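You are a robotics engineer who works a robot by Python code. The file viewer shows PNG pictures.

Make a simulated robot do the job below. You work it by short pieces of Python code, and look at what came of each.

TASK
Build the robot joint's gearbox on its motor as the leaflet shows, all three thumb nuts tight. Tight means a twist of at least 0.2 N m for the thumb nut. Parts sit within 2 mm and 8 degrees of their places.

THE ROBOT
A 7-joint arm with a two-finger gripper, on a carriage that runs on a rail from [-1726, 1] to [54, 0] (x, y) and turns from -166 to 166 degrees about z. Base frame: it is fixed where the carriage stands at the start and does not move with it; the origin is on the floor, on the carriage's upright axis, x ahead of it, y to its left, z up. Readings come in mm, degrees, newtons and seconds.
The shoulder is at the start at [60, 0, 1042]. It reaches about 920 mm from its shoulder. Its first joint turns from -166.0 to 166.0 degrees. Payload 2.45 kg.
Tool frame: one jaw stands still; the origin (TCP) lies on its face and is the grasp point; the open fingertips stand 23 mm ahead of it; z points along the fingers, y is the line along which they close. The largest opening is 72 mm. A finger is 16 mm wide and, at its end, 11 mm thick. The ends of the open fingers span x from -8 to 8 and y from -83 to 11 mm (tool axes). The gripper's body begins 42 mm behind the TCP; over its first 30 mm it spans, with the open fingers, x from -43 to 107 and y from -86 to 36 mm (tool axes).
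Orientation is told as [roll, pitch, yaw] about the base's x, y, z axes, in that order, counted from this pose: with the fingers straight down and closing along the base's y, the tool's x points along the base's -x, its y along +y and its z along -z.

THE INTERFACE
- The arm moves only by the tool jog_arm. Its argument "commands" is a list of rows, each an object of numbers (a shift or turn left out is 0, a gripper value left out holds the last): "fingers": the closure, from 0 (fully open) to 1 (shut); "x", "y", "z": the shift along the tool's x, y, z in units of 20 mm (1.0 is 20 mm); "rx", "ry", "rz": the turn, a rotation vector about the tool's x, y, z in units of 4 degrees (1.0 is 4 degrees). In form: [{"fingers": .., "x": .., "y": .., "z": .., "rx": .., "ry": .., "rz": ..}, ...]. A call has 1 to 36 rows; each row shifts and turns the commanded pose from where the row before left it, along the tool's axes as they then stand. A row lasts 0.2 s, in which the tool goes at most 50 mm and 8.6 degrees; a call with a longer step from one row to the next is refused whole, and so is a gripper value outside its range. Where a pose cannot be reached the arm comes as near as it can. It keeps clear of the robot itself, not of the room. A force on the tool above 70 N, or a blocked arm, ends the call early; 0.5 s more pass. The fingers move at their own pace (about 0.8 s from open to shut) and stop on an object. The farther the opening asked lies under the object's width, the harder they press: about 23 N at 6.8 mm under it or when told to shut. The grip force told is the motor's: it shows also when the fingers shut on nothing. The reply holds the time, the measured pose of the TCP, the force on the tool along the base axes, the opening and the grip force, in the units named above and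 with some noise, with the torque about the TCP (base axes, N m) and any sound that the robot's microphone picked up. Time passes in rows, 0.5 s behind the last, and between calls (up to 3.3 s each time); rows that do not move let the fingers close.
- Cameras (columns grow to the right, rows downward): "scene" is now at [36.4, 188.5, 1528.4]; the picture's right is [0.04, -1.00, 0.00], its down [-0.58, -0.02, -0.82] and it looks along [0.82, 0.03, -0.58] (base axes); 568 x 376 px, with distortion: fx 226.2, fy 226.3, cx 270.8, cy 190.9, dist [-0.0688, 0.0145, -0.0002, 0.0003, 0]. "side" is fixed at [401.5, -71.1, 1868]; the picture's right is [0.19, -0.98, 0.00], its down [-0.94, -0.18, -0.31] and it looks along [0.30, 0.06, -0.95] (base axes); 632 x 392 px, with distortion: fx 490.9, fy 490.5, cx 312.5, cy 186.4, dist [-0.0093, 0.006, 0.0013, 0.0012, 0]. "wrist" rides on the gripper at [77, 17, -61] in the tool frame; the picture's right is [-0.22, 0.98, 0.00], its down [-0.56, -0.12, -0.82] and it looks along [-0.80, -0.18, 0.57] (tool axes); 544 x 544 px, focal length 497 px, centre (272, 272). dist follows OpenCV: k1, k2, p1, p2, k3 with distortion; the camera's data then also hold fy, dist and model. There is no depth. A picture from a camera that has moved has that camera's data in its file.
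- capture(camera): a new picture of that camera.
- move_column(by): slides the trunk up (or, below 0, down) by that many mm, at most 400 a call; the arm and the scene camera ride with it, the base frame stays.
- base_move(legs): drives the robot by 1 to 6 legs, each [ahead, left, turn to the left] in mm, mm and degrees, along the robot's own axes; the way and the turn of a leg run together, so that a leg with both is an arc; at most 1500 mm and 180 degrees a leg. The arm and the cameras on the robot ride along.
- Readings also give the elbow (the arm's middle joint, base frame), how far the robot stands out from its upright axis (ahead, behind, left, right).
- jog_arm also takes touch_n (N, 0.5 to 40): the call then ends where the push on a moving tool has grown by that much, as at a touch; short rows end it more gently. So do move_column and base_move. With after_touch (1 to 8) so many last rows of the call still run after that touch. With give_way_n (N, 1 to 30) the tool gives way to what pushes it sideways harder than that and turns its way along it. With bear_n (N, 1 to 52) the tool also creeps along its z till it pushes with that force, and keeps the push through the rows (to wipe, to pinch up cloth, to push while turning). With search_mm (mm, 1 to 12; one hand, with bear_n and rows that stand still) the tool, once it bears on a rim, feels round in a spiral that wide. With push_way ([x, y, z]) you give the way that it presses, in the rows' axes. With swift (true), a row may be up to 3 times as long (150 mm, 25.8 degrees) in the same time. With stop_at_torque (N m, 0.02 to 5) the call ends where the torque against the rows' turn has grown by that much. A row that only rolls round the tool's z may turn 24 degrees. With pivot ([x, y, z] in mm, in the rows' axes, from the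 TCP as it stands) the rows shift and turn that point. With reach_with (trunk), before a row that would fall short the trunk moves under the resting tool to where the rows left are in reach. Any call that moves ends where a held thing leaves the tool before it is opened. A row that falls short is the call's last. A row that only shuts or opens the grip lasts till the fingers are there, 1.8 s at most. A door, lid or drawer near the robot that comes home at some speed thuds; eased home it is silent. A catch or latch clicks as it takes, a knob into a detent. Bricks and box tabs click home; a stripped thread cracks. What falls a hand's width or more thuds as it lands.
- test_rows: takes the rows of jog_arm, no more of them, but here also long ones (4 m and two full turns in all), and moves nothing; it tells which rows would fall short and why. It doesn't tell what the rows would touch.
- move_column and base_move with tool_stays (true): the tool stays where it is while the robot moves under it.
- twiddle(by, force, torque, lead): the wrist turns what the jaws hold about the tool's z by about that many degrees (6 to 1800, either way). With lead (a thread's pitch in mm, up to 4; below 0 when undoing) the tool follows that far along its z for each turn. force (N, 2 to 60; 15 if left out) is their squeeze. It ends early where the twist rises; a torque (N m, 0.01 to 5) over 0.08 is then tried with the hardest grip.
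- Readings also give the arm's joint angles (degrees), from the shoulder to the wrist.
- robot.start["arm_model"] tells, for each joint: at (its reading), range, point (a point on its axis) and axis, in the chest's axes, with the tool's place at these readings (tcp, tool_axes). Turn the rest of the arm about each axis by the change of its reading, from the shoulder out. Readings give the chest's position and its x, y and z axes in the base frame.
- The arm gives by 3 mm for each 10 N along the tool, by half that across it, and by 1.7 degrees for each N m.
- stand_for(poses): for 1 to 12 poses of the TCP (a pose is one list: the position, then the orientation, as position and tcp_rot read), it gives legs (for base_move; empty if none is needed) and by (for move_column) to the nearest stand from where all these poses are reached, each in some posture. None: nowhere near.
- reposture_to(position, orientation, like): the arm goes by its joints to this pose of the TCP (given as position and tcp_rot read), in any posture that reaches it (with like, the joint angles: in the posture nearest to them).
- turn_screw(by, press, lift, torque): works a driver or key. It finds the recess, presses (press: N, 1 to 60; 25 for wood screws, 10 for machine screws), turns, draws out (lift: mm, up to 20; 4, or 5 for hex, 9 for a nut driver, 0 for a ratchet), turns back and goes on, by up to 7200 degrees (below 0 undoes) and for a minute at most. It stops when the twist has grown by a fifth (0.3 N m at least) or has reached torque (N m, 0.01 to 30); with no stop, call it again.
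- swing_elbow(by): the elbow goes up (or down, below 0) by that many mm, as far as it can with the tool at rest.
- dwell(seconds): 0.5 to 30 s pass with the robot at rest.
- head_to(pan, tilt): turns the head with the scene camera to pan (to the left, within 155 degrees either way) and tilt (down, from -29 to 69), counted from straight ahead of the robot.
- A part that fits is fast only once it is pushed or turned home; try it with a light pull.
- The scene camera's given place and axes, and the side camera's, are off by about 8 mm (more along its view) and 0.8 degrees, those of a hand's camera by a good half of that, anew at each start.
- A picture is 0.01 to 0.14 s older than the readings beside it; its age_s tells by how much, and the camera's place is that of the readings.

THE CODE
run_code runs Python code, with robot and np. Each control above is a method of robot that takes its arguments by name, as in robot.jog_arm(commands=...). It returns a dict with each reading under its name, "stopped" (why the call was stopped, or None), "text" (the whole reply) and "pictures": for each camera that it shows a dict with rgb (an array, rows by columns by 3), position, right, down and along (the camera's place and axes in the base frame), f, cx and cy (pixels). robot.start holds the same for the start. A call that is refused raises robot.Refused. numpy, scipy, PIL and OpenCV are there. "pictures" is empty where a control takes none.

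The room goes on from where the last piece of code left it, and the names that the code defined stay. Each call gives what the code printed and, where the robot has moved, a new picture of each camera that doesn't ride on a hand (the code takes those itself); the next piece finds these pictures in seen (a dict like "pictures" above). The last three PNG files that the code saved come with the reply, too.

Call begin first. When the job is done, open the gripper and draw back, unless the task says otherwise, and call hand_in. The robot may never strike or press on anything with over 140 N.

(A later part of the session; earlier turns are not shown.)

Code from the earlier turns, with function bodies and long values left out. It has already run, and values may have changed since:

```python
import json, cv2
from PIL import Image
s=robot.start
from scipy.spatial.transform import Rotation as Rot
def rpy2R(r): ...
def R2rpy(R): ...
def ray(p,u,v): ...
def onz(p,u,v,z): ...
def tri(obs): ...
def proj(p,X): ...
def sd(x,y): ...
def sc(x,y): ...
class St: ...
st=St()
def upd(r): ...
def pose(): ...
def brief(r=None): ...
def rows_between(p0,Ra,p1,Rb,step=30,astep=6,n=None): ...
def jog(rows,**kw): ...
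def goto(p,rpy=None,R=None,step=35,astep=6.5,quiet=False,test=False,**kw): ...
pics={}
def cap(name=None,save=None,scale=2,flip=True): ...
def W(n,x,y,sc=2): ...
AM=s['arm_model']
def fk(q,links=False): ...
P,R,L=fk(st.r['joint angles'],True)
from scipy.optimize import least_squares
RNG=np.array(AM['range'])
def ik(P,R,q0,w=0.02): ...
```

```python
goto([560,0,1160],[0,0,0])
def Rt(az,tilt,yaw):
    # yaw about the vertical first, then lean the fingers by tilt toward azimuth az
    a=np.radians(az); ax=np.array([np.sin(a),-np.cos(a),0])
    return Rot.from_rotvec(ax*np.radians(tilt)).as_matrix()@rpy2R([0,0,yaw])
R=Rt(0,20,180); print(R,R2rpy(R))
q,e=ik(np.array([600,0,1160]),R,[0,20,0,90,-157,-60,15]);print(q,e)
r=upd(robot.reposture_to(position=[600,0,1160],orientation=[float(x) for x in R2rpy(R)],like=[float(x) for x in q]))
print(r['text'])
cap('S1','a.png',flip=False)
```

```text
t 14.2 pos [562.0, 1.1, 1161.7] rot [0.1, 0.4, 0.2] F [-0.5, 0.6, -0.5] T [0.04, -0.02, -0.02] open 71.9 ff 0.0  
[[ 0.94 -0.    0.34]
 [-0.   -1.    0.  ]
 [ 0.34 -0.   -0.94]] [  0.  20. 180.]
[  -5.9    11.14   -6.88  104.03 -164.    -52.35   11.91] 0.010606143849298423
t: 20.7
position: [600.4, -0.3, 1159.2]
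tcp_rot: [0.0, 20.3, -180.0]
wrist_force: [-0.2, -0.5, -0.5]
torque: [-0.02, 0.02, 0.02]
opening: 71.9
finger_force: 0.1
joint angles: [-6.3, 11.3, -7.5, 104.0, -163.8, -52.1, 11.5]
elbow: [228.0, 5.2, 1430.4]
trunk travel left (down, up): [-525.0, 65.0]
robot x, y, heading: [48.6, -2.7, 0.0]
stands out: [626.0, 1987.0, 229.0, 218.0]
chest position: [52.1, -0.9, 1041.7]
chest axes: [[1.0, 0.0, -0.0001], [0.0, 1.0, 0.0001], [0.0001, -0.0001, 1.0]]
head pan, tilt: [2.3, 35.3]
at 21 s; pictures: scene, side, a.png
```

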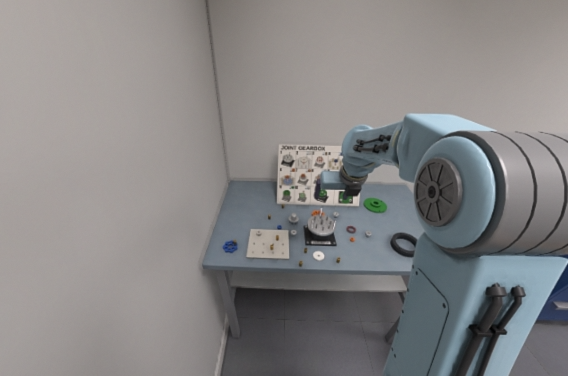

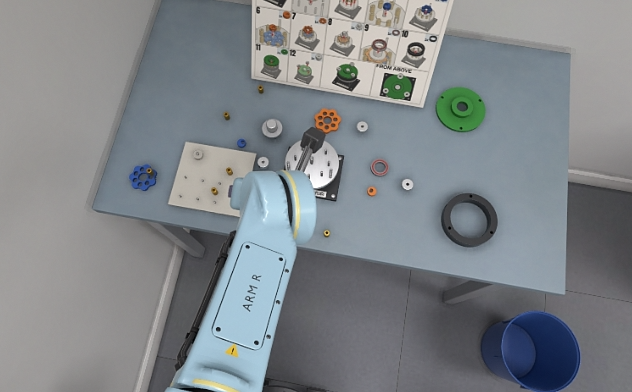

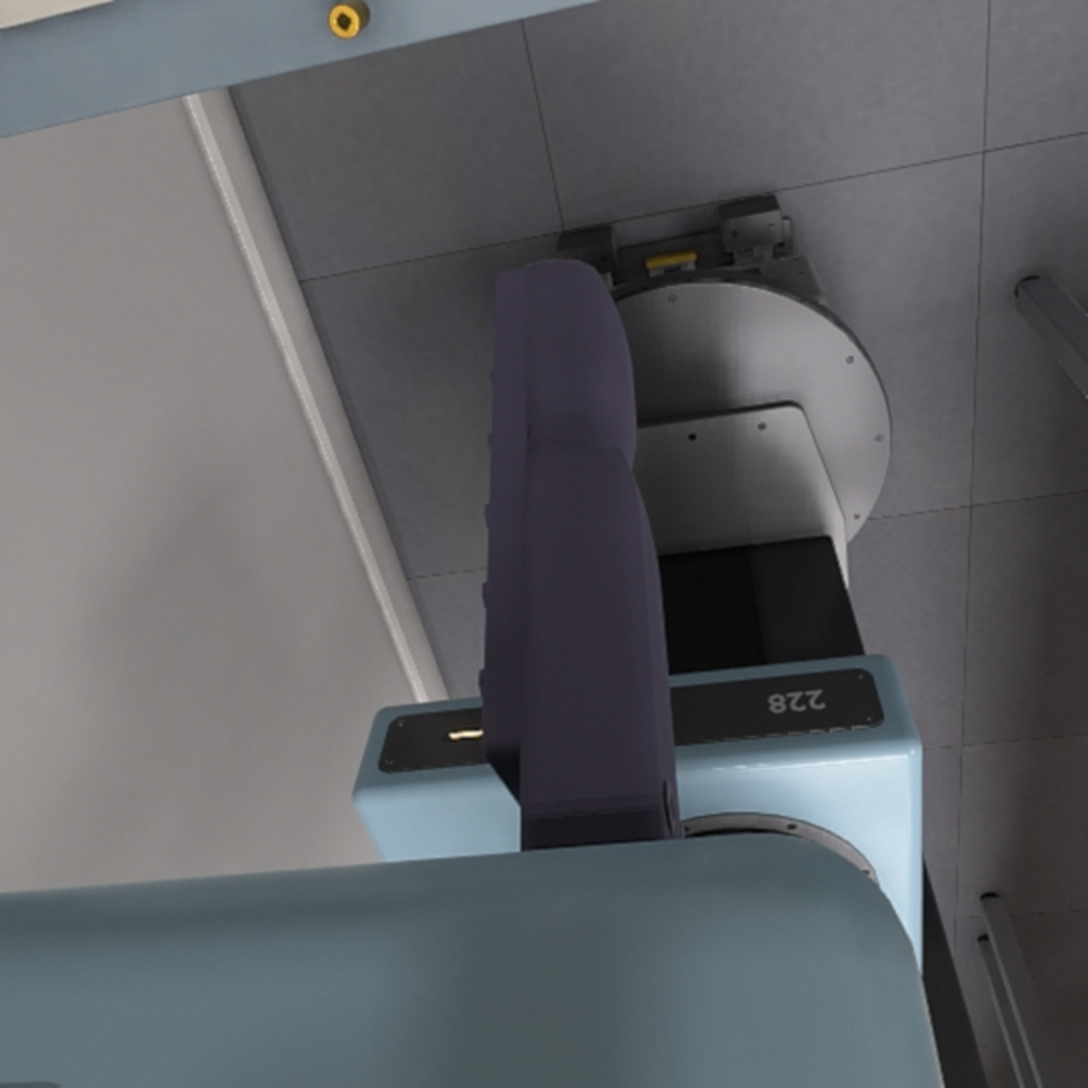

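```python
def goto(p,rpy=None,R=None,step=35,astep=6.5,quiet=False,test=False,**kw):
    p0,Ra=pose()
    Rb=R if R is not None else (Ra if rpy is None else rpy2R(rpy))
    rows=rows_between(p0,Ra,np.array(p,float),Rb,step,astep)
    if test:
        t=robot.test_rows(commands=rows); print(t['text']); return t
    for i in range(0,len(rows),36):
        r=jog(rows[i:i+36],**kw)
        if r['stopped'] or 'out of reach' in r['text']: break
    if not quiet or r['stopped']: brief(r)
    extra(r)
    return r
KNOWN=('t:','position:','tcp_rot:','wrist_force:','torque:','opening:','finger_force:','joint angles:','elbow:','joints allow','trunk travel','robot x','stands out','chest ','head pan')
def extra(r):
    for l in r['text'].split('\n'):
        if not l.startswith(KNOWN): print('   >>',l)
goto([750,0,1020],R=Rt(0,40,180)); print(st.r['joint angles']); cap('S2','a.png',flip=False)
goto([750,170,1000],R=Rt(0,40,180)); print(st.r['joint angles']);cap('S3','b.png',flip=False)
goto([850,110,1000],R=Rt(0,45,180)); print(st.r['joint angles']);cap('S4','c.png',flip=False)
```

```text
t 22.5 pos [751.6, -0.2, 1022.2] rot [0.1, 39.7, -179.9] F [-0.1, 0.0, 0.3] T [0.0, 0.01, 0.01] open 71.9 ff 0.0  
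[-6.7, 34.7, -9.7, 99.1, -140.3, -9.7, -32.0]
t 23.9 pos [748.0, 170.6, 998.0] rot [0.1, 39.7, -180.0] F [0.1, -0.1, 0.3] T [0.06, 0.01, 0.03] open 71.9 ff 0.1  
[-39.0, 43.2, -32.3, 94.3, -134.8, -13.3, -13.5]
t 25.1 pos [850.9, 109.6, 1000.5] rot [-0.1, 45.3, 179.7] F [0.0, -0.5, -0.3] T [0.0, 0.0, -0.02] open 71.9 ff 0.0  
[-25.0, 51.7, -27.5, 75.6, -132.1, -16.5, -18.3]
at 25 s; pictures: scene, side, a.png, b.png, c.png
```

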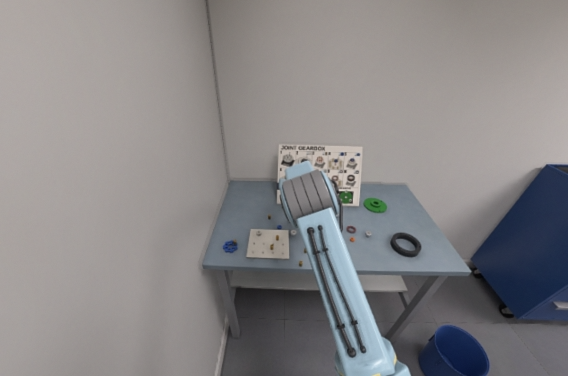

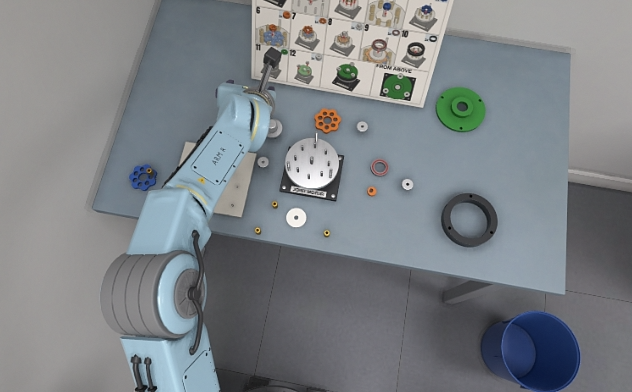

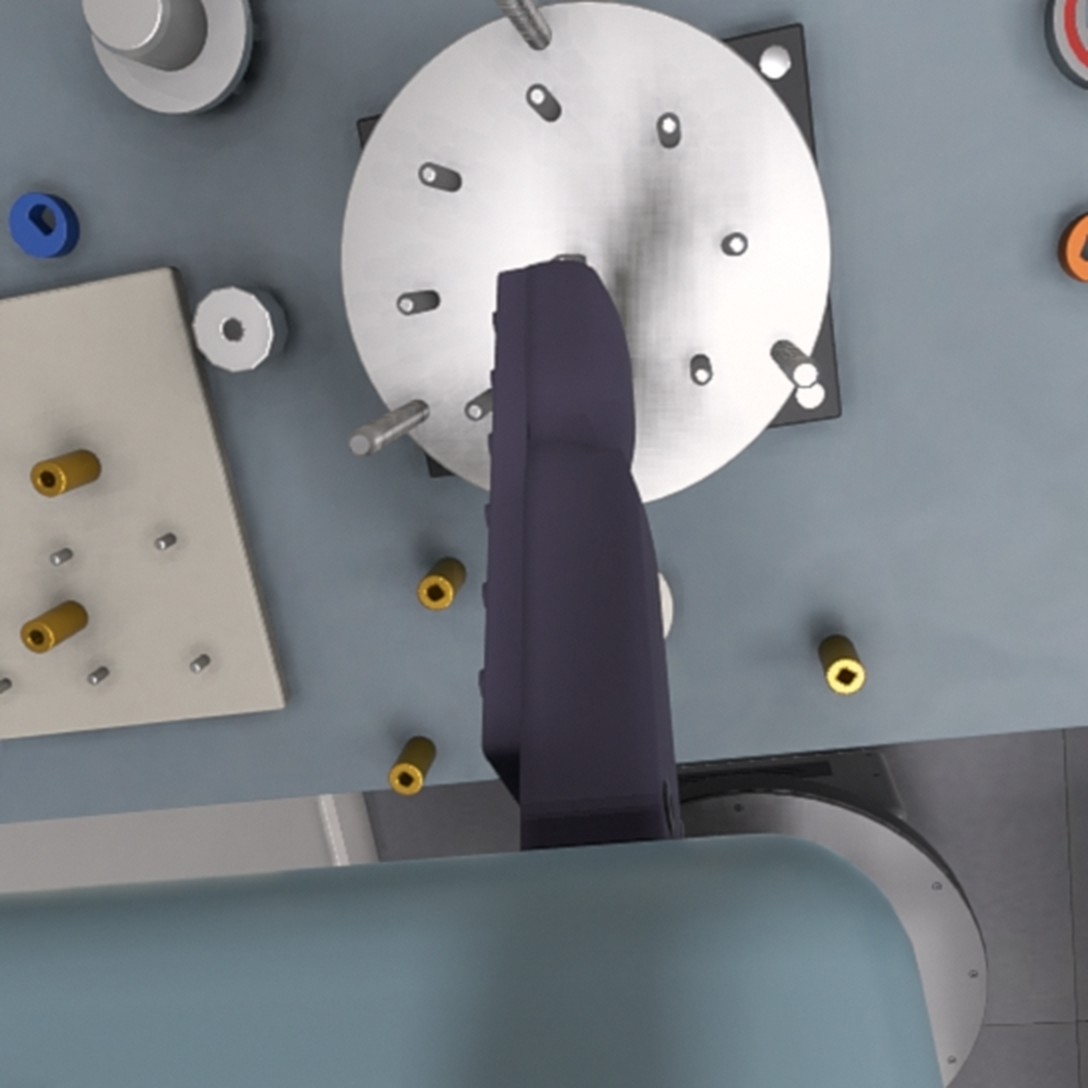

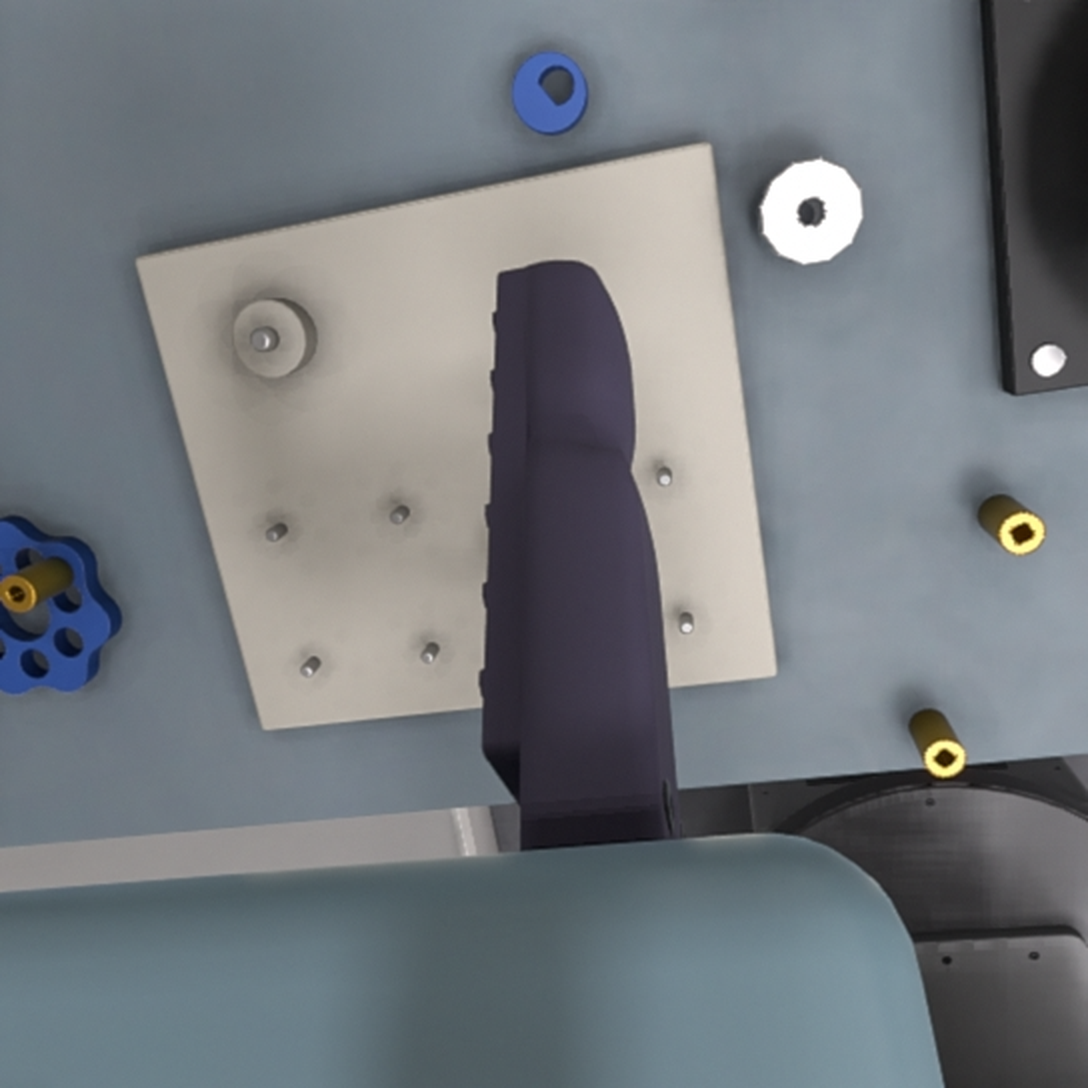

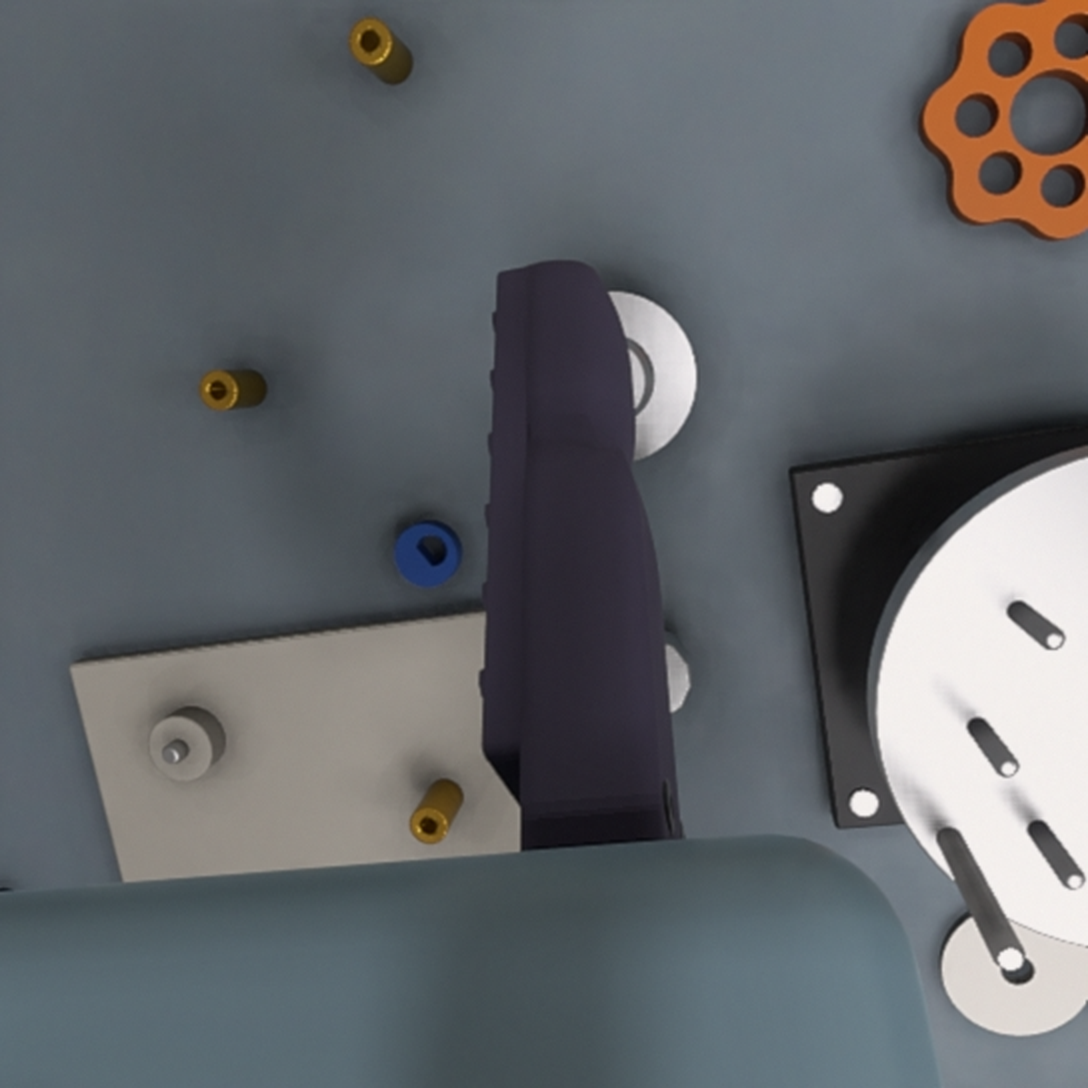

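```python
for i in range(4):
    r=robot.capture(camera='wrist'); print(r['pictures']['wrist']['position'],r['pictures']['wrist']['along'].round(4).tolist(),list(r.keys()))
for i in range(4):
    r=upd(robot.dwell(seconds=0.5)); brief(r)
r=robot.capture(camera='wrist'); print(r['pictures']['wrist']['position'])
goto([850,-90,1010],R=Rt(0,45,180)); print(st.r['joint angles']);cap('S5','a.png',flip=False)
goto([880,-290,1000],R=Rt(-15,50,165)); print(st.r['joint angles']);cap('S6','b.png',flip=False)
goto([730,-270,1000],R=Rt(-15,35,165)); print(st.r['joint angles']);cap('S7','c.png',flip=False)
```

```text
[ 862.5   93.3 1099.9] [-0.1565, 0.1805, -0.9711] ['stopped', 'text', 'taken', 'pictures']
[ 862.5   93.3 1099.9] [-0.1565, 0.1805, -0.9711] ['stopped', 'text', 'taken', 'pictures']
[ 862.5   93.3 1099.9] [-0.1565, 0.1805, -0.9711] ['stopped', 'text', 'taken', 'pictures']
[ 862.5   93.3 1099.9] [-0.1565, 0.1805, -0.9711] ['stopped', 'text', 'taken', 'pictures']
t 25.6 pos [850.8, 109.5, 1000.4] rot [-0.1, 45.3, 179.7] F [-0.4, -0.1, -0.8] T [0.0, 0.0, 0.03] open 71.9 ff 0.1  
t 26.1 pos [850.7, 109.6, 1000.4] rot [-0.1, 45.3, 179.7] F [0.5, -0.5, -0.1] T [0.03, -0.02, 0.02] open 71.9 ff 0.1  
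t 26.6 pos [850.7, 109.6, 1000.4] rot [-0.1, 45.3, 179.7] F [0.7, 0.1, -0.5] T [-0.01, 0.01, 0.01] open 71.9 ff 0.1  
t 27.1 pos [850.7, 109.6, 1000.4] rot [-0.1, 45.3, 179.7] F [-0.2, 0.5, 0.8] T [0.02, 0.0, -0.01] open 71.9 ff 0.1  
[ 862.2   93.3 1099.8]
t 28.8 pos [849.6, -88.7, 1008.7] rot [0.1, 44.9, -179.8] F [0.3, 0.8, 0.6] T [0.01, -0.03, -0.03] open 71.9 ff 0.0  
[5.2, 47.8, -5.7, 76.2, -134.9, -17.0, -39.2]
t 30.5 pos [882.5, -291.4, 999.7] rot [-0.4, 50.2, 164.7] F [0.1, 0.4, -0.3] T [-0.03, 0.01, -0.02] open 71.9 ff 0.0  
[16.8, 61.1, -13.1, 52.5, -131.3, -24.0, -30.8]
t 31.9 pos [726.7, -270.5, 999.9] rot [0.1, 34.9, 165.1] F [0.0, 0.4, 0.8] T [0.03, 0.01, -0.03] open 71.9 ff 0.1  
[18.2, 41.4, -11.2, 88.2, -134.5, -23.5, -37.3]
at 32 s; pictures: scene, side, a.png, b.png, c.png
```

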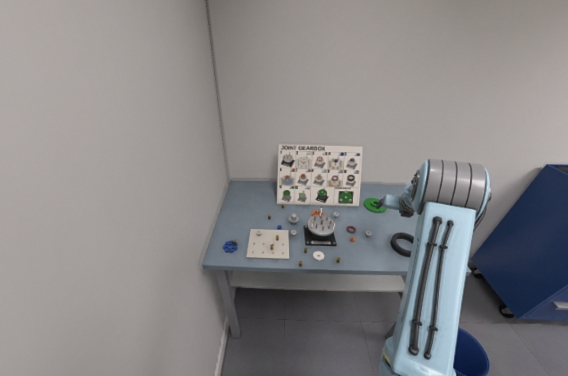

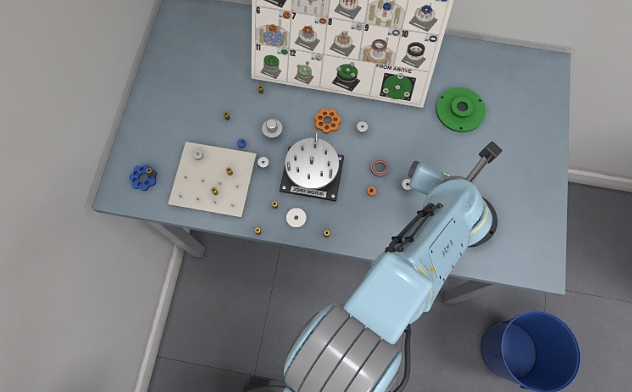

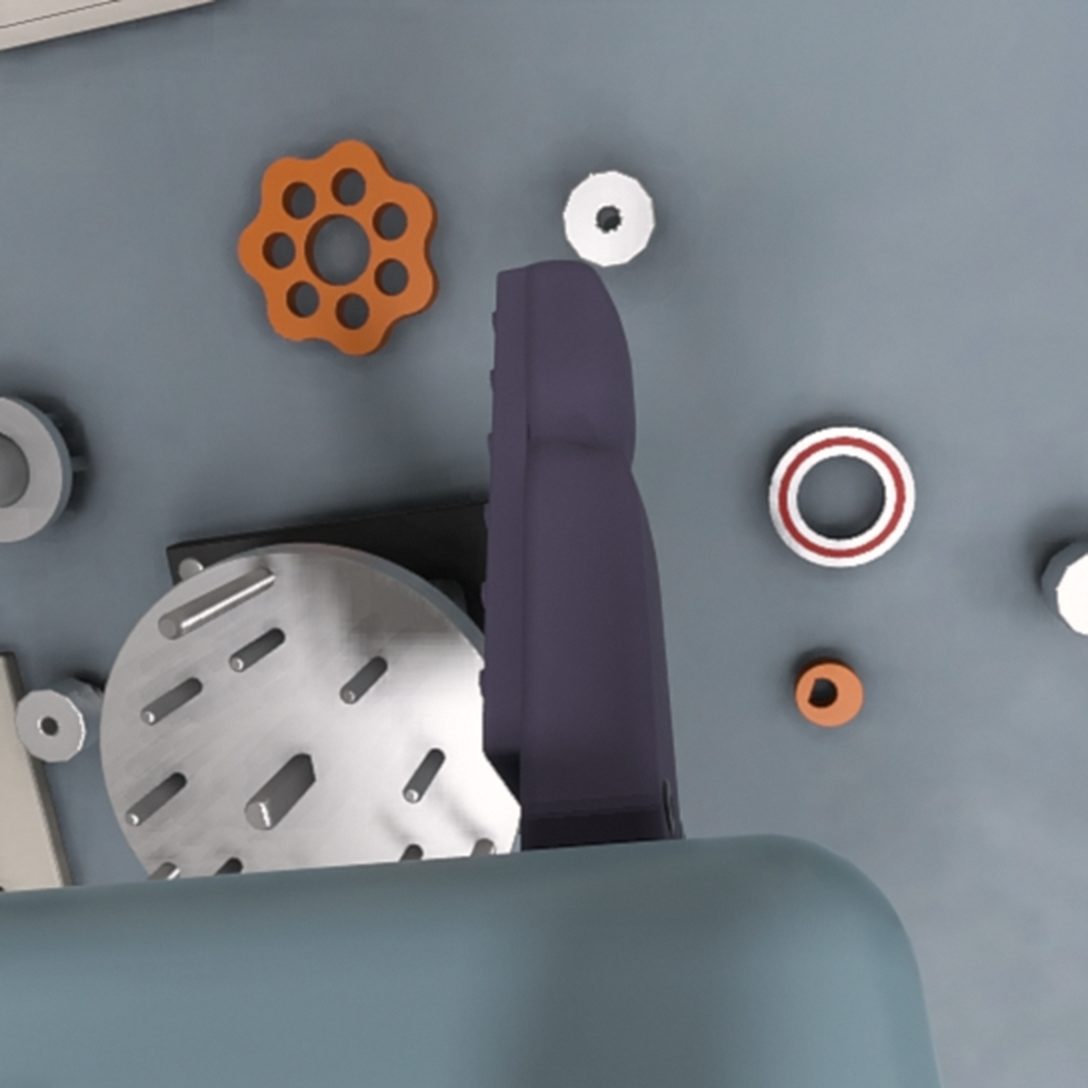

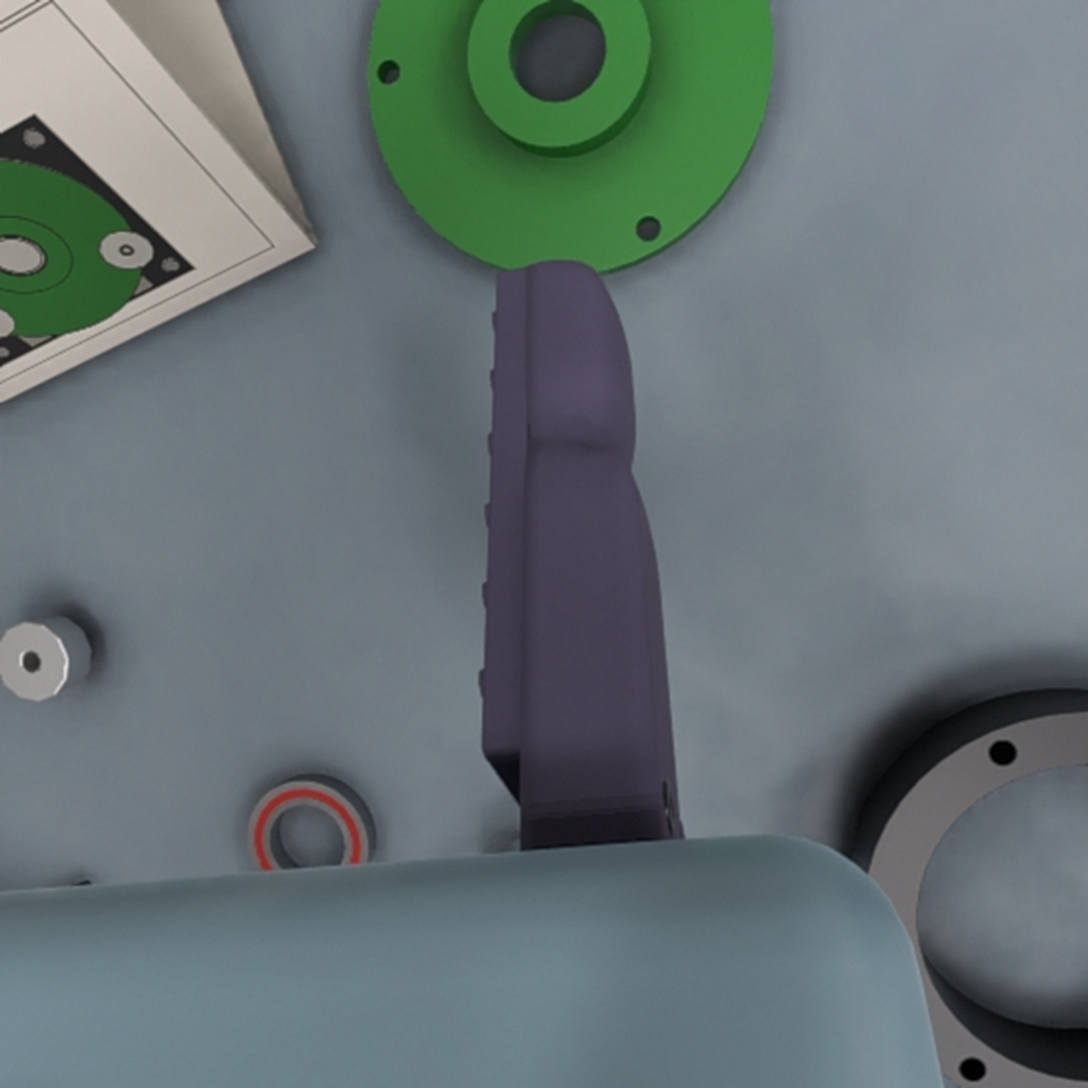

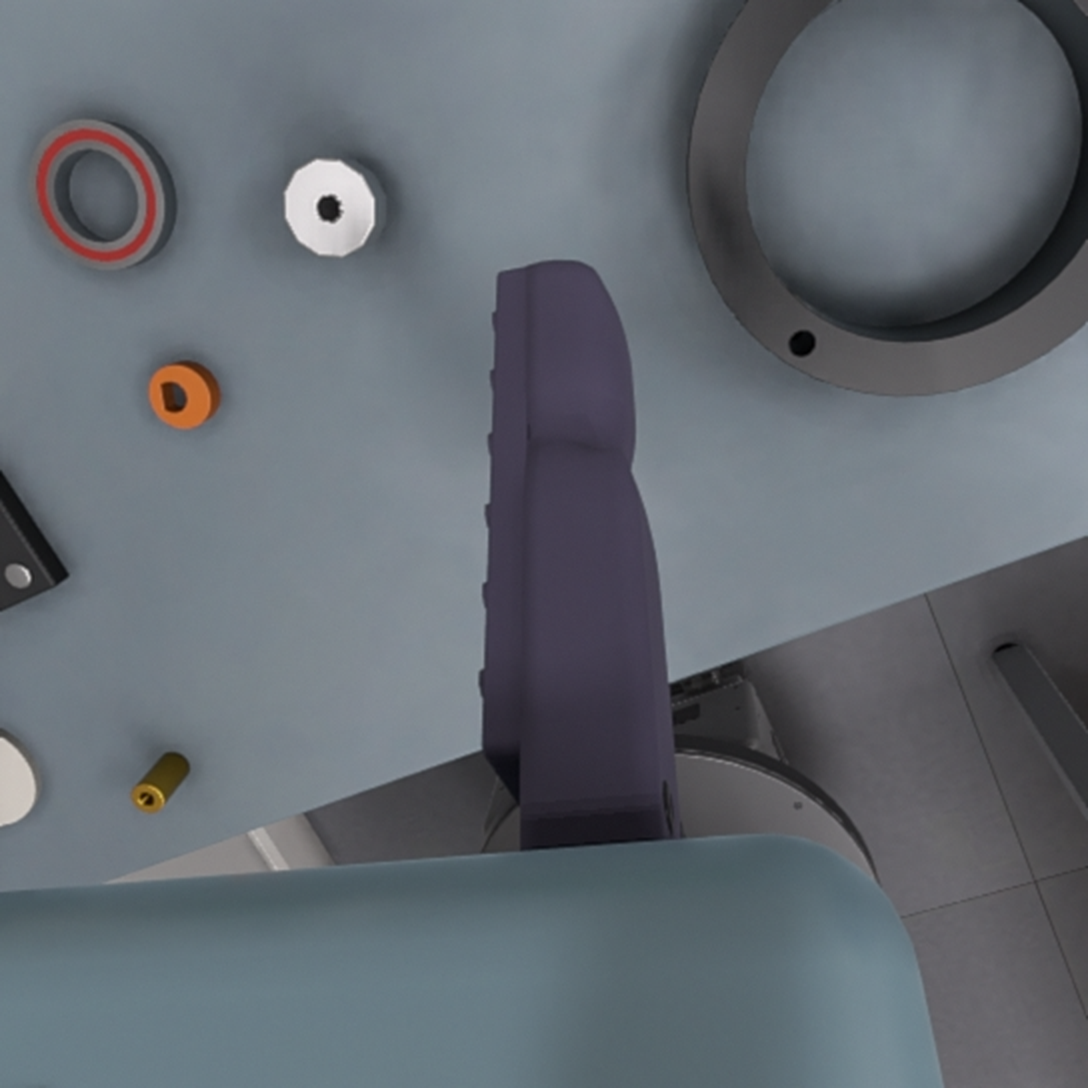

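```python
def V(n,x,y,sc=2): return (pics[n],x/sc,y/sc)
T={}
def tr(name,*obs):
    X,e=tri(list(obs)); T[name]=X; print(name,X,e)
tr('bearing',V('S5',842,497),V('S7',97,194),V('S6',307,840))
tr('ocam',V('S5',830,694),V('S7',180,397))
tr('n3',V('S7',330,207))if 0 else None
print('n3',onz(*V('S7',330,207),822))
tr('n2',V('S5',609,219),V('S6',31,661),W('L2',882,864))
tr('n1',V('S2',233,329),V('S3',811,212),V('S5',49,726))
tr('bcam',V('S2',39,225),V('S3',550,93),V('S4',427,555))
tr('odisc',V('S5',338,249),V('S4',1050,112),W('L2',718,908))
tr('r1',V('S4',370,39),W('L2',356,883))
tr('r2',V('S4',218,390),W('L2',209,1056))
tr('r3',V('S2',47,479),V('S4',429,826))
tr('r6',V('S2',436,592),V('S3',1022,533))
tr('r7',V('S2',406,779),V('S3',945,759))
tr('r8',V('S2',846,677),V('S7',147,798))
print('r4',onz(*V('S2',37,637),T['r3'][2]))
print('r5',onz(*V('S3',17,594),T['r6'][2]+6))
tr('pin0',V('S2',537,96),V('S5',236,663),W('L2',803,930))
tr('pin1',V('S2',429,173),V('S5',148,716),V('S4',1054,640))
tr('pin2',V('S2',406,305),V('S5',133,818),V('S4',1008,768))
tr('pin7',V('S2',668,124),V('S5',348,694))
tr('pin6',V('S2',737,243),V('S5',412,795))
tr('stud1',V('S2',360,443),V('S4',1010,959))
tr('shaft',V('S5',259,813),W('L2',850,1003))
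tr('bolt',V('S3',1049,360),V('S4',864,802))
tr('boardc',V('S3',137,258),V('S4',72,664))
tr('ghole',V('S6',388,71),W('L2',1037,700),W('L1',781,745))
tr('ghole2',V('S6',649,229),W('L1',925,809))
tr('gtop',V('S6',558,52),W('L1',871,739))
tr('ringh',V('S6',972,1069),V('S7',802,343))
tr('hubtop',V('S2',130,5),W('L2',484,989))
```

```text
bearing [ 815.09 -141.28  808.93] [0.78 0.96 0.43]
ocam [ 755.07 -131.63  808.64] [0.42 0.42]
n3 [ 782.08 -206.99  822.  ]
n2 [899.62 -88.42 824.91] [3.53 1.97 4.96]
n1 [773.53 121.55 823.21] [0.76 0.17 0.66]
bcam [816.46 184.14 809.82] [0.49 0.62 0.59]
odisc [908.36  -5.16 808.33] [3.2  3.96 6.52]
r1 [959.95 166.11 818.59] [5.33 5.33]
r2 [874.41 229.86 820.69] [4.81 4.81]
r3 [738.8  191.31 832.38] [0.51 0.51]
r6 [682.25  75.38 822.95] [0.34 0.34]
r7 [617.11  99.4  822.81] [0.3 0.3]
r8 [639.04 -49.25 820.73] [0.62 0.62]
r4 [686.54 212.64 832.38]
r5 [703.46 369.65 828.95]
pin0 [806.25   5.75 901.48] [3.23 2.48 5.65]
pin1 [797.79  33.69 899.68] [0.36 0.87 0.76]
pin2 [772.03  44.17 899.18] [0.61 0.71 0.74]
pin7 [797.86 -17.06 900.07] [0.33 0.33]
pin6 [772.51 -27.96 900.44] [0.38 0.38]
stud1 [746.76  52.75 924.12] [0.34 0.34]
shaft [770.26   4.97 904.48] [3.64 3.64]
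bolt [725.3   62.82 809.56] [0.44 0.44]
boardc [795.34 313.61 807.41] [0.01 0.01]
ghole [1012.89 -266.13  812.28] [5.44 1.19 4.29]
ghole2 [ 942.22 -317.06  809.17] [4.21 4.21]
gtop [ 993.42 -312.23  820.46] [4.25 4.25]
ringh [ 699.05 -307.57  830.93] [0.36 0.36]
hubtop [856.33 114.11 847.32] [3.7 3.7]
at 32 s; pictures: none, as the robot has not moved
```

```python
def settle(t=0.5):
    return upd(robot.dwell(seconds=t))
def yaw_now():
    R=pose()[1]; return np.degrees(np.arctan2(-R[1,0],-R[0,0]))%360
def gy(p,yaw,tilt=0,az=0,**kw):
    # move with yaw kept inside 25..365 (never through the wrist's stop)
    y0=st.yaw
    n=int(np.ceil(abs(yaw-y0)/120)) or 1
    p0=pose()[0]
    for i in range(1,n+1):
        r=goto(p0+(np.array(p)-p0)*i/n,R=Rt(az,tilt,y0+(yaw-y0)*i/n),**kw)
    st.yaw=yaw
    return r
st.yaw=165
views=[([760,-90,985],180,35,0),([830,-60,985],180,20,0),([800,60,985],130,15,20),([740,90,985],90,15,-60),([730,-140,985],270,15,60),([690,-60,985],320,0,0),([660,30,985],350,0,0),([700,100,985],45,0,0),([800,-200,950],225,10,0),([800,-170,880],180,15,0)]
for i,(p,yw,ti,az) in enumerate(views):
    gy(p,yw,ti,az,quiet=True); settle(); brief(); print(st.r['joint angles']); cap('K%d'%i)
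def sheet(names,fn,cols=3,sz=544):
    rows=(len(names)+cols-1)//cols
    im=Image.new('RGB',(cols*sz,rows*sz))
    for i,n in enumerate(names):
        a=pics[n]['rgb'] if isinstance(n,str) else n
        im.paste(Image.fromarray(a).resize((sz,sz),Image.LANCZOS),((i%cols)*sz,(i//cols)*sz))
    im.save(fn)
sheet(['K%d'%i for i in range(10)],'a.png',4,450)
for i in range(10):
    p=pics['K%d'%i];t,R=p['tcp']
    print(R.T@(p['position']-t),(R.T@p['right']).round(4).tolist(),(R.T@p['along']).round(4).tolist())
```

```text
t 34.0 pos [761.0, -90.0, 985.6] rot [0.2, 34.9, -179.8] F [-0.6, 0.7, 0.0] T [-0.03, 0.01, 0.0] open 71.9 ff 0.1  
[4.7, 40.2, -7.1, 93.1, -137.5, -17.7, -38.4]
t 35.7 pos [828.7, -61.4, 985.8] rot [-0.2, 20.0, 179.8] F [-0.1, 0.1, -0.4] T [0.03, 0.0, 0.01] open 71.9 ff 0.2  
[-4.5, 54.5, -21.7, 61.4, -138.3, -56.3, -5.3]
t 38.2 pos [800.2, 59.9, 986.1] rot [-13.8, 5.2, 129.6] F [0.1, 0.2, 0.0] T [0.0, 0.01, -0.01] open 71.9 ff 0.1  
[-17.3, 53.7, -28.1, 65.0, -129.4, -63.6, 52.3]
t 40.6 pos [741.7, 91.4, 983.9] rot [-8.0, 12.9, 89.1] F [-0.2, 0.0, 0.3] T [0.01, 0.02, -0.01] open 71.9 ff 0.1  
[-36.1, 55.1, -47.7, 74.1, -133.0, -68.0, 100.5]
t 47.6 pos [728.5, -138.8, 984.3] rot [7.4, 13.0, -89.4] F [-0.8, 0.2, 0.2] T [0.03, 0.0, 0.02] open 71.9 ff 0.1  
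[16.8, 46.8, -0.1, 73.7, -144.2, -67.2, -97.3]
t 50.4 pos [691.2, -60.1, 986.1] rot [0.0, 0.0, -39.8] F [0.5, -0.5, 0.8] T [0.0, 0.02, -0.01] open 71.9 ff 0.1  
[-5.0, 42.3, -18.0, 84.1, -147.7, -65.5, -139.0]
t 52.4 pos [660.4, 30.4, 984.2] rot [0.0, 0.0, -10.2] F [1.2, -0.1, -0.4] T [0.01, 0.0, -0.01] open 71.9 ff 0.1  
[-10.6, 37.6, -11.3, 92.5, -155.2, -59.4, -157.9]
t 63.6 pos [699.9, 99.8, 982.1] rot [-0.2, -0.3, 45.2] F [0.1, 0.6, 0.1] T [-0.02, -0.01, -0.03] open 71.9 ff 0.0  
[-40.2, 56.6, -59.4, 80.7, -106.0, -83.6, 134.8]
t 70.6 pos [799.7, -200.8, 949.2] rot [7.2, 7.4, -134.5] F [0.8, -0.1, 0.0] T [0.02, -0.01, 0.0] open 71.9 ff 0.0  
[2.3, 64.7, -40.2, 51.8, -114.4, -77.3, -59.7]
t 73.0 pos [800.2, -169.6, 879.5] rot [0.0, 14.9, 180.0] F [-0.4, -0.2, -0.6] T [0.01, 0.02, 0.0] open 71.9 ff 0.1  
[-3.8, 67.8, -43.3, 62.7, -107.2, -62.7, -27.3]
[ 78.22  17.82 -62.18] [-0.2194, 0.9756, -0.001] [-0.8003, -0.1794, 0.5721]
[ 78.34  15.3  -62.21] [-0.215, 0.9766, 0.0032] [-0.7985, -0.1777, 0.5753]
[ 77.4   15.81 -60.12] [-0.2186, 0.9758, 0.0003] [-0.7995, -0.1793, 0.5733]
[ 77.03  15.83 -61.48] [-0.2194, 0.9757, -0.0032] [-0.8005, -0.1782, 0.5723]
[ 78.53  17.97 -61.87] [-0.2184, 0.9759, -0.0013] [-0.8005, -0.1785, 0.5721]
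[ 76.5   17.61 -60.8 ] [-0.2192, 0.9757, 0.0002] [-0.7989, -0.1796, 0.574]
[ 77.11  16.91 -61.6 ] [-0.2182, 0.9759, 0.0006] [-0.7996, -0.1792, 0.5732]
[ 77.11  16.88 -63.36] [-0.2164, 0.9763, -0.0014] [-0.8002, -0.1765, 0.5732]
[ 77.67  16.74 -61.71] [-0.2188, 0.9758, -0.0021] [-0.8005, -0.1782, 0.5722]
[ 79.74  15.9  -63.22] [-0.2183, 0.9759, -0.0029] [-0.8004, -0.1773, 0.5728]
at 73 s; pictures: scene, side, a.png
```

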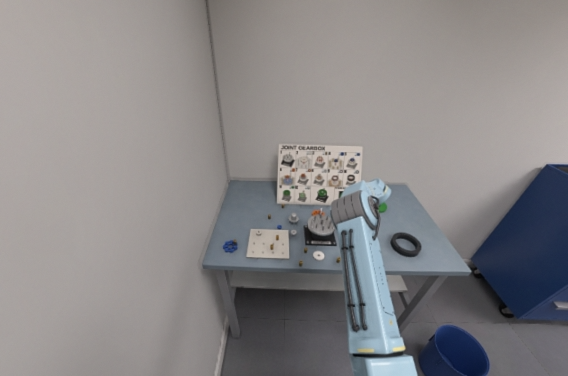

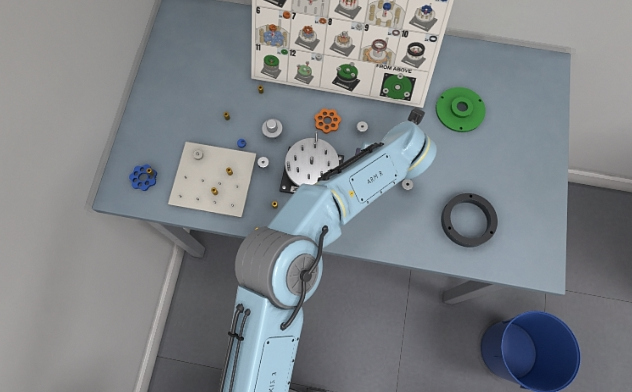

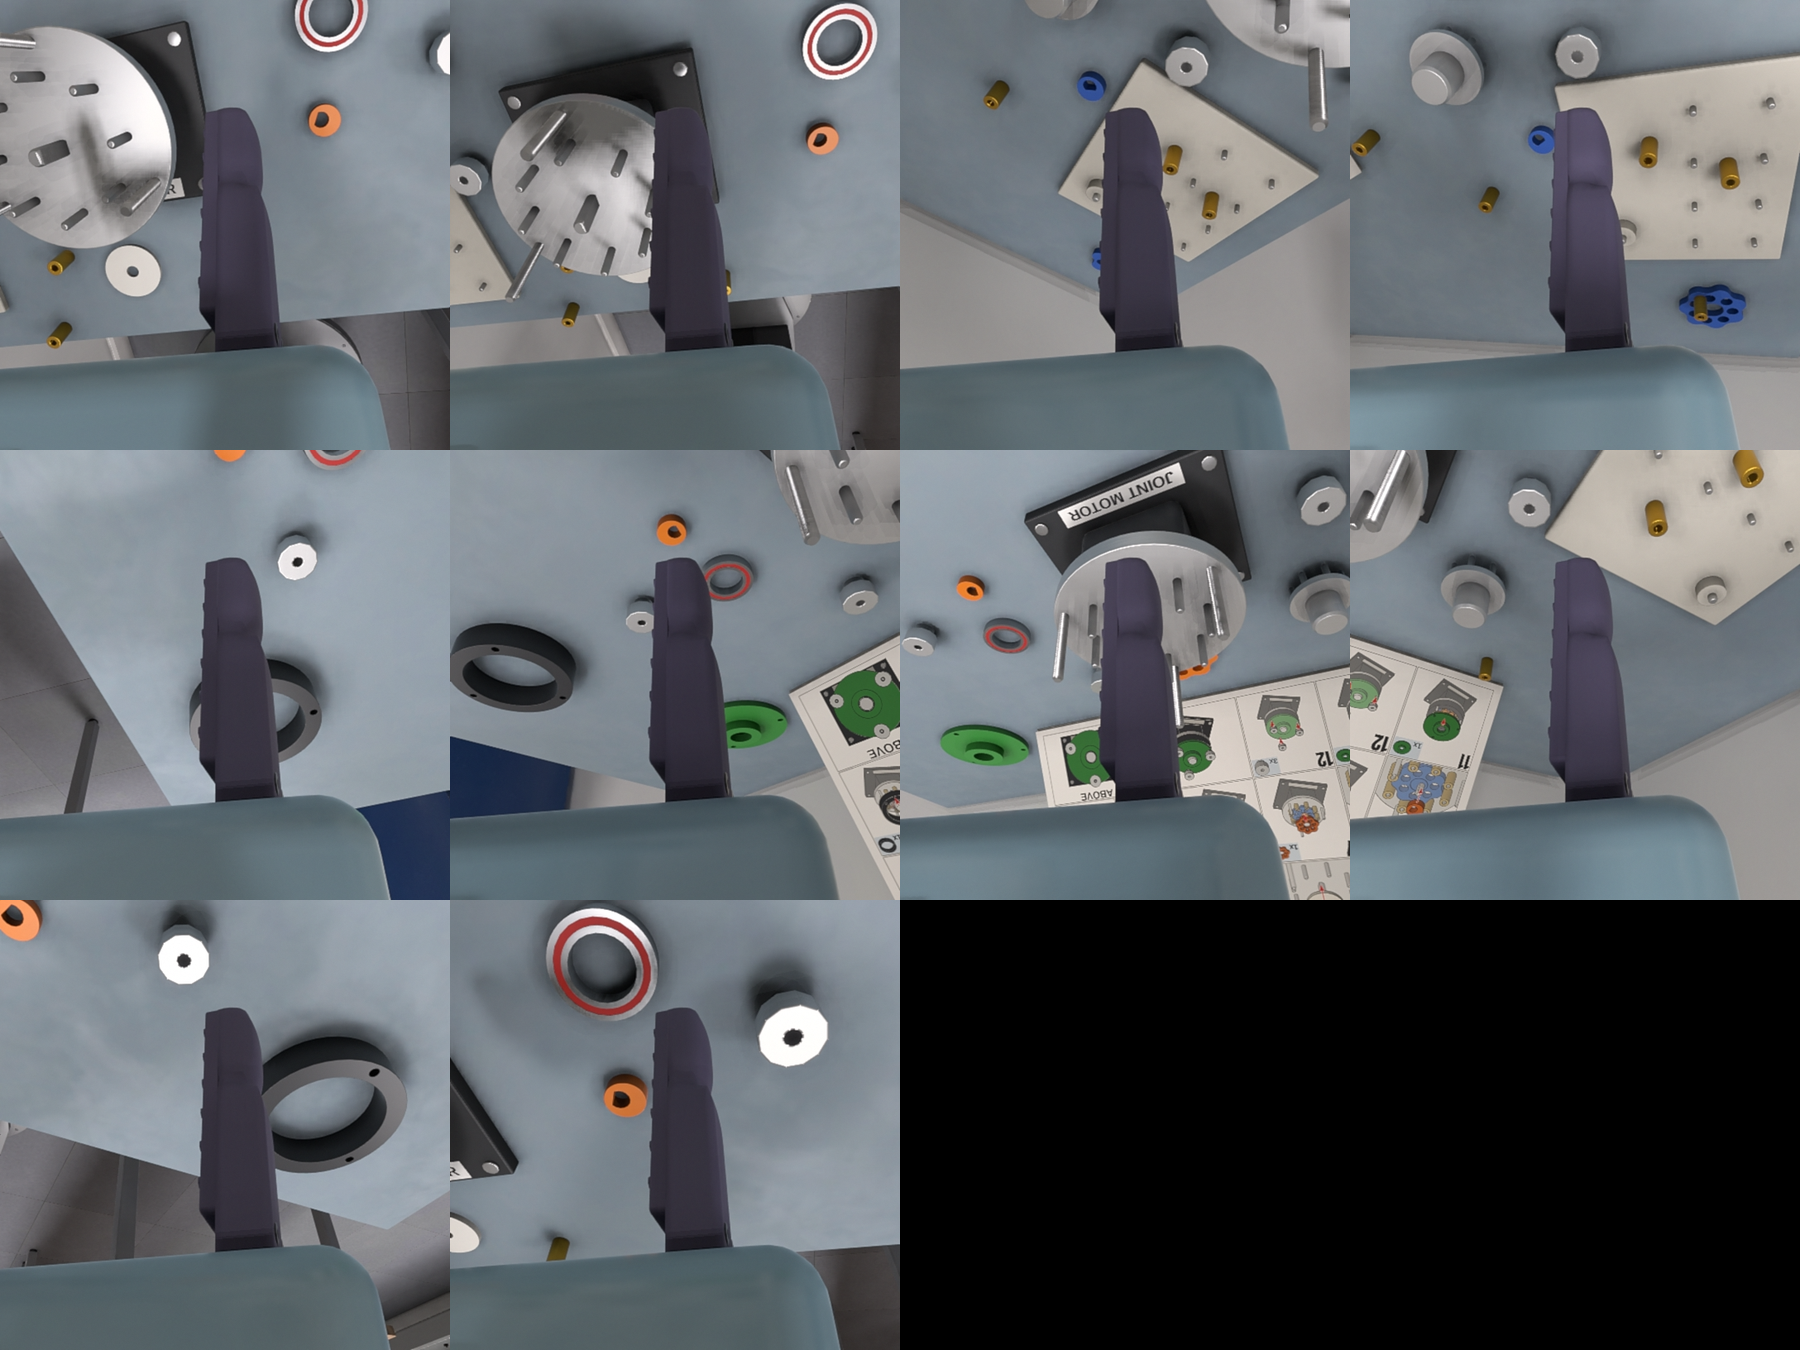

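```python
from scipy import ndimage as ndi
def rect(p,c,half,ppm=8):
    # top view of the plane z=c[2]; picture up = +x, right = -y
    n=int(2*half*ppm); g=(np.arange(n)+.5)/ppm-half
    Y,X=np.meshgrid(c[1]-g,c[0]-g)
    P=np.stack([X.ravel(),Y.ravel(),np.full(X.size,c[2])],1)
    uv=proj(p,P)-0.5
    return cv2.remap(p['rgb'],uv[:,0].reshape(n,n).astype(np.float32),uv[:,1].reshape(n,n).astype(np.float32),cv2.INTER_CUBIC)
def rect2w(c,half,col,row,ppm=8): return np.array([c[0]+half-row/ppm,c[1]+half-col/ppm,c[2]])
# mask of the hand in the picture
hm=np.zeros((544,544),np.uint8)
cv2.fillPoly(hm,[np.array([[246,132],[285,127],[303,136],[317,175],[320,235],[332,275],[343,416],[400,415],[440,437],[462,475],[474,544],[0,544],[0,442],[258,423],[258,400],[238,378]])],1)
def vis(p,X,m=6):
    u,v=proj(p,X)[0]
    if (np.array(X)-p['position'])@p['along']<20: return False
    if not(m<u<544-m and m<v<544-m): return False
    return not hm[max(0,int(v)-m):int(v)+m,max(0,int(u)-m):int(u)+m].any()
feats={'n1':([771,118,822],'dark',3),'n2':([897,-91,822],'dark',3),'n3':([780,-210,822],'dark',3),'bear':([813,-144,807],'red',15),
 'rh1':([697,-310,829],'dark',3),'bolt1':([723,60,808],'bright',4),'bolt2':([723,-50,808],'bright',4),'bolt3':([818,-50,808],'bright',4)}
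names=[n for n in pics if n[0] in 'KS']
tiles=[]
for f,(c,kind,rr) in feats.items():
    for n in names:
        if vis(pics[n],c):
            a=rect(pics[n],c,22,4).copy()
            cv2.putText(a,f+' '+n,(2,14),0,0.5,(255,255,0),1); cv2.drawMarker(a,(88,88),(0,255,0),0,8)
            tiles.append(a)
sheet(tiles,'a.png',10,176)
print(st.r['elbow'])
```

```text
[499.4, -0.0, 1168.5]
at 73 s; pictures: a.png
```

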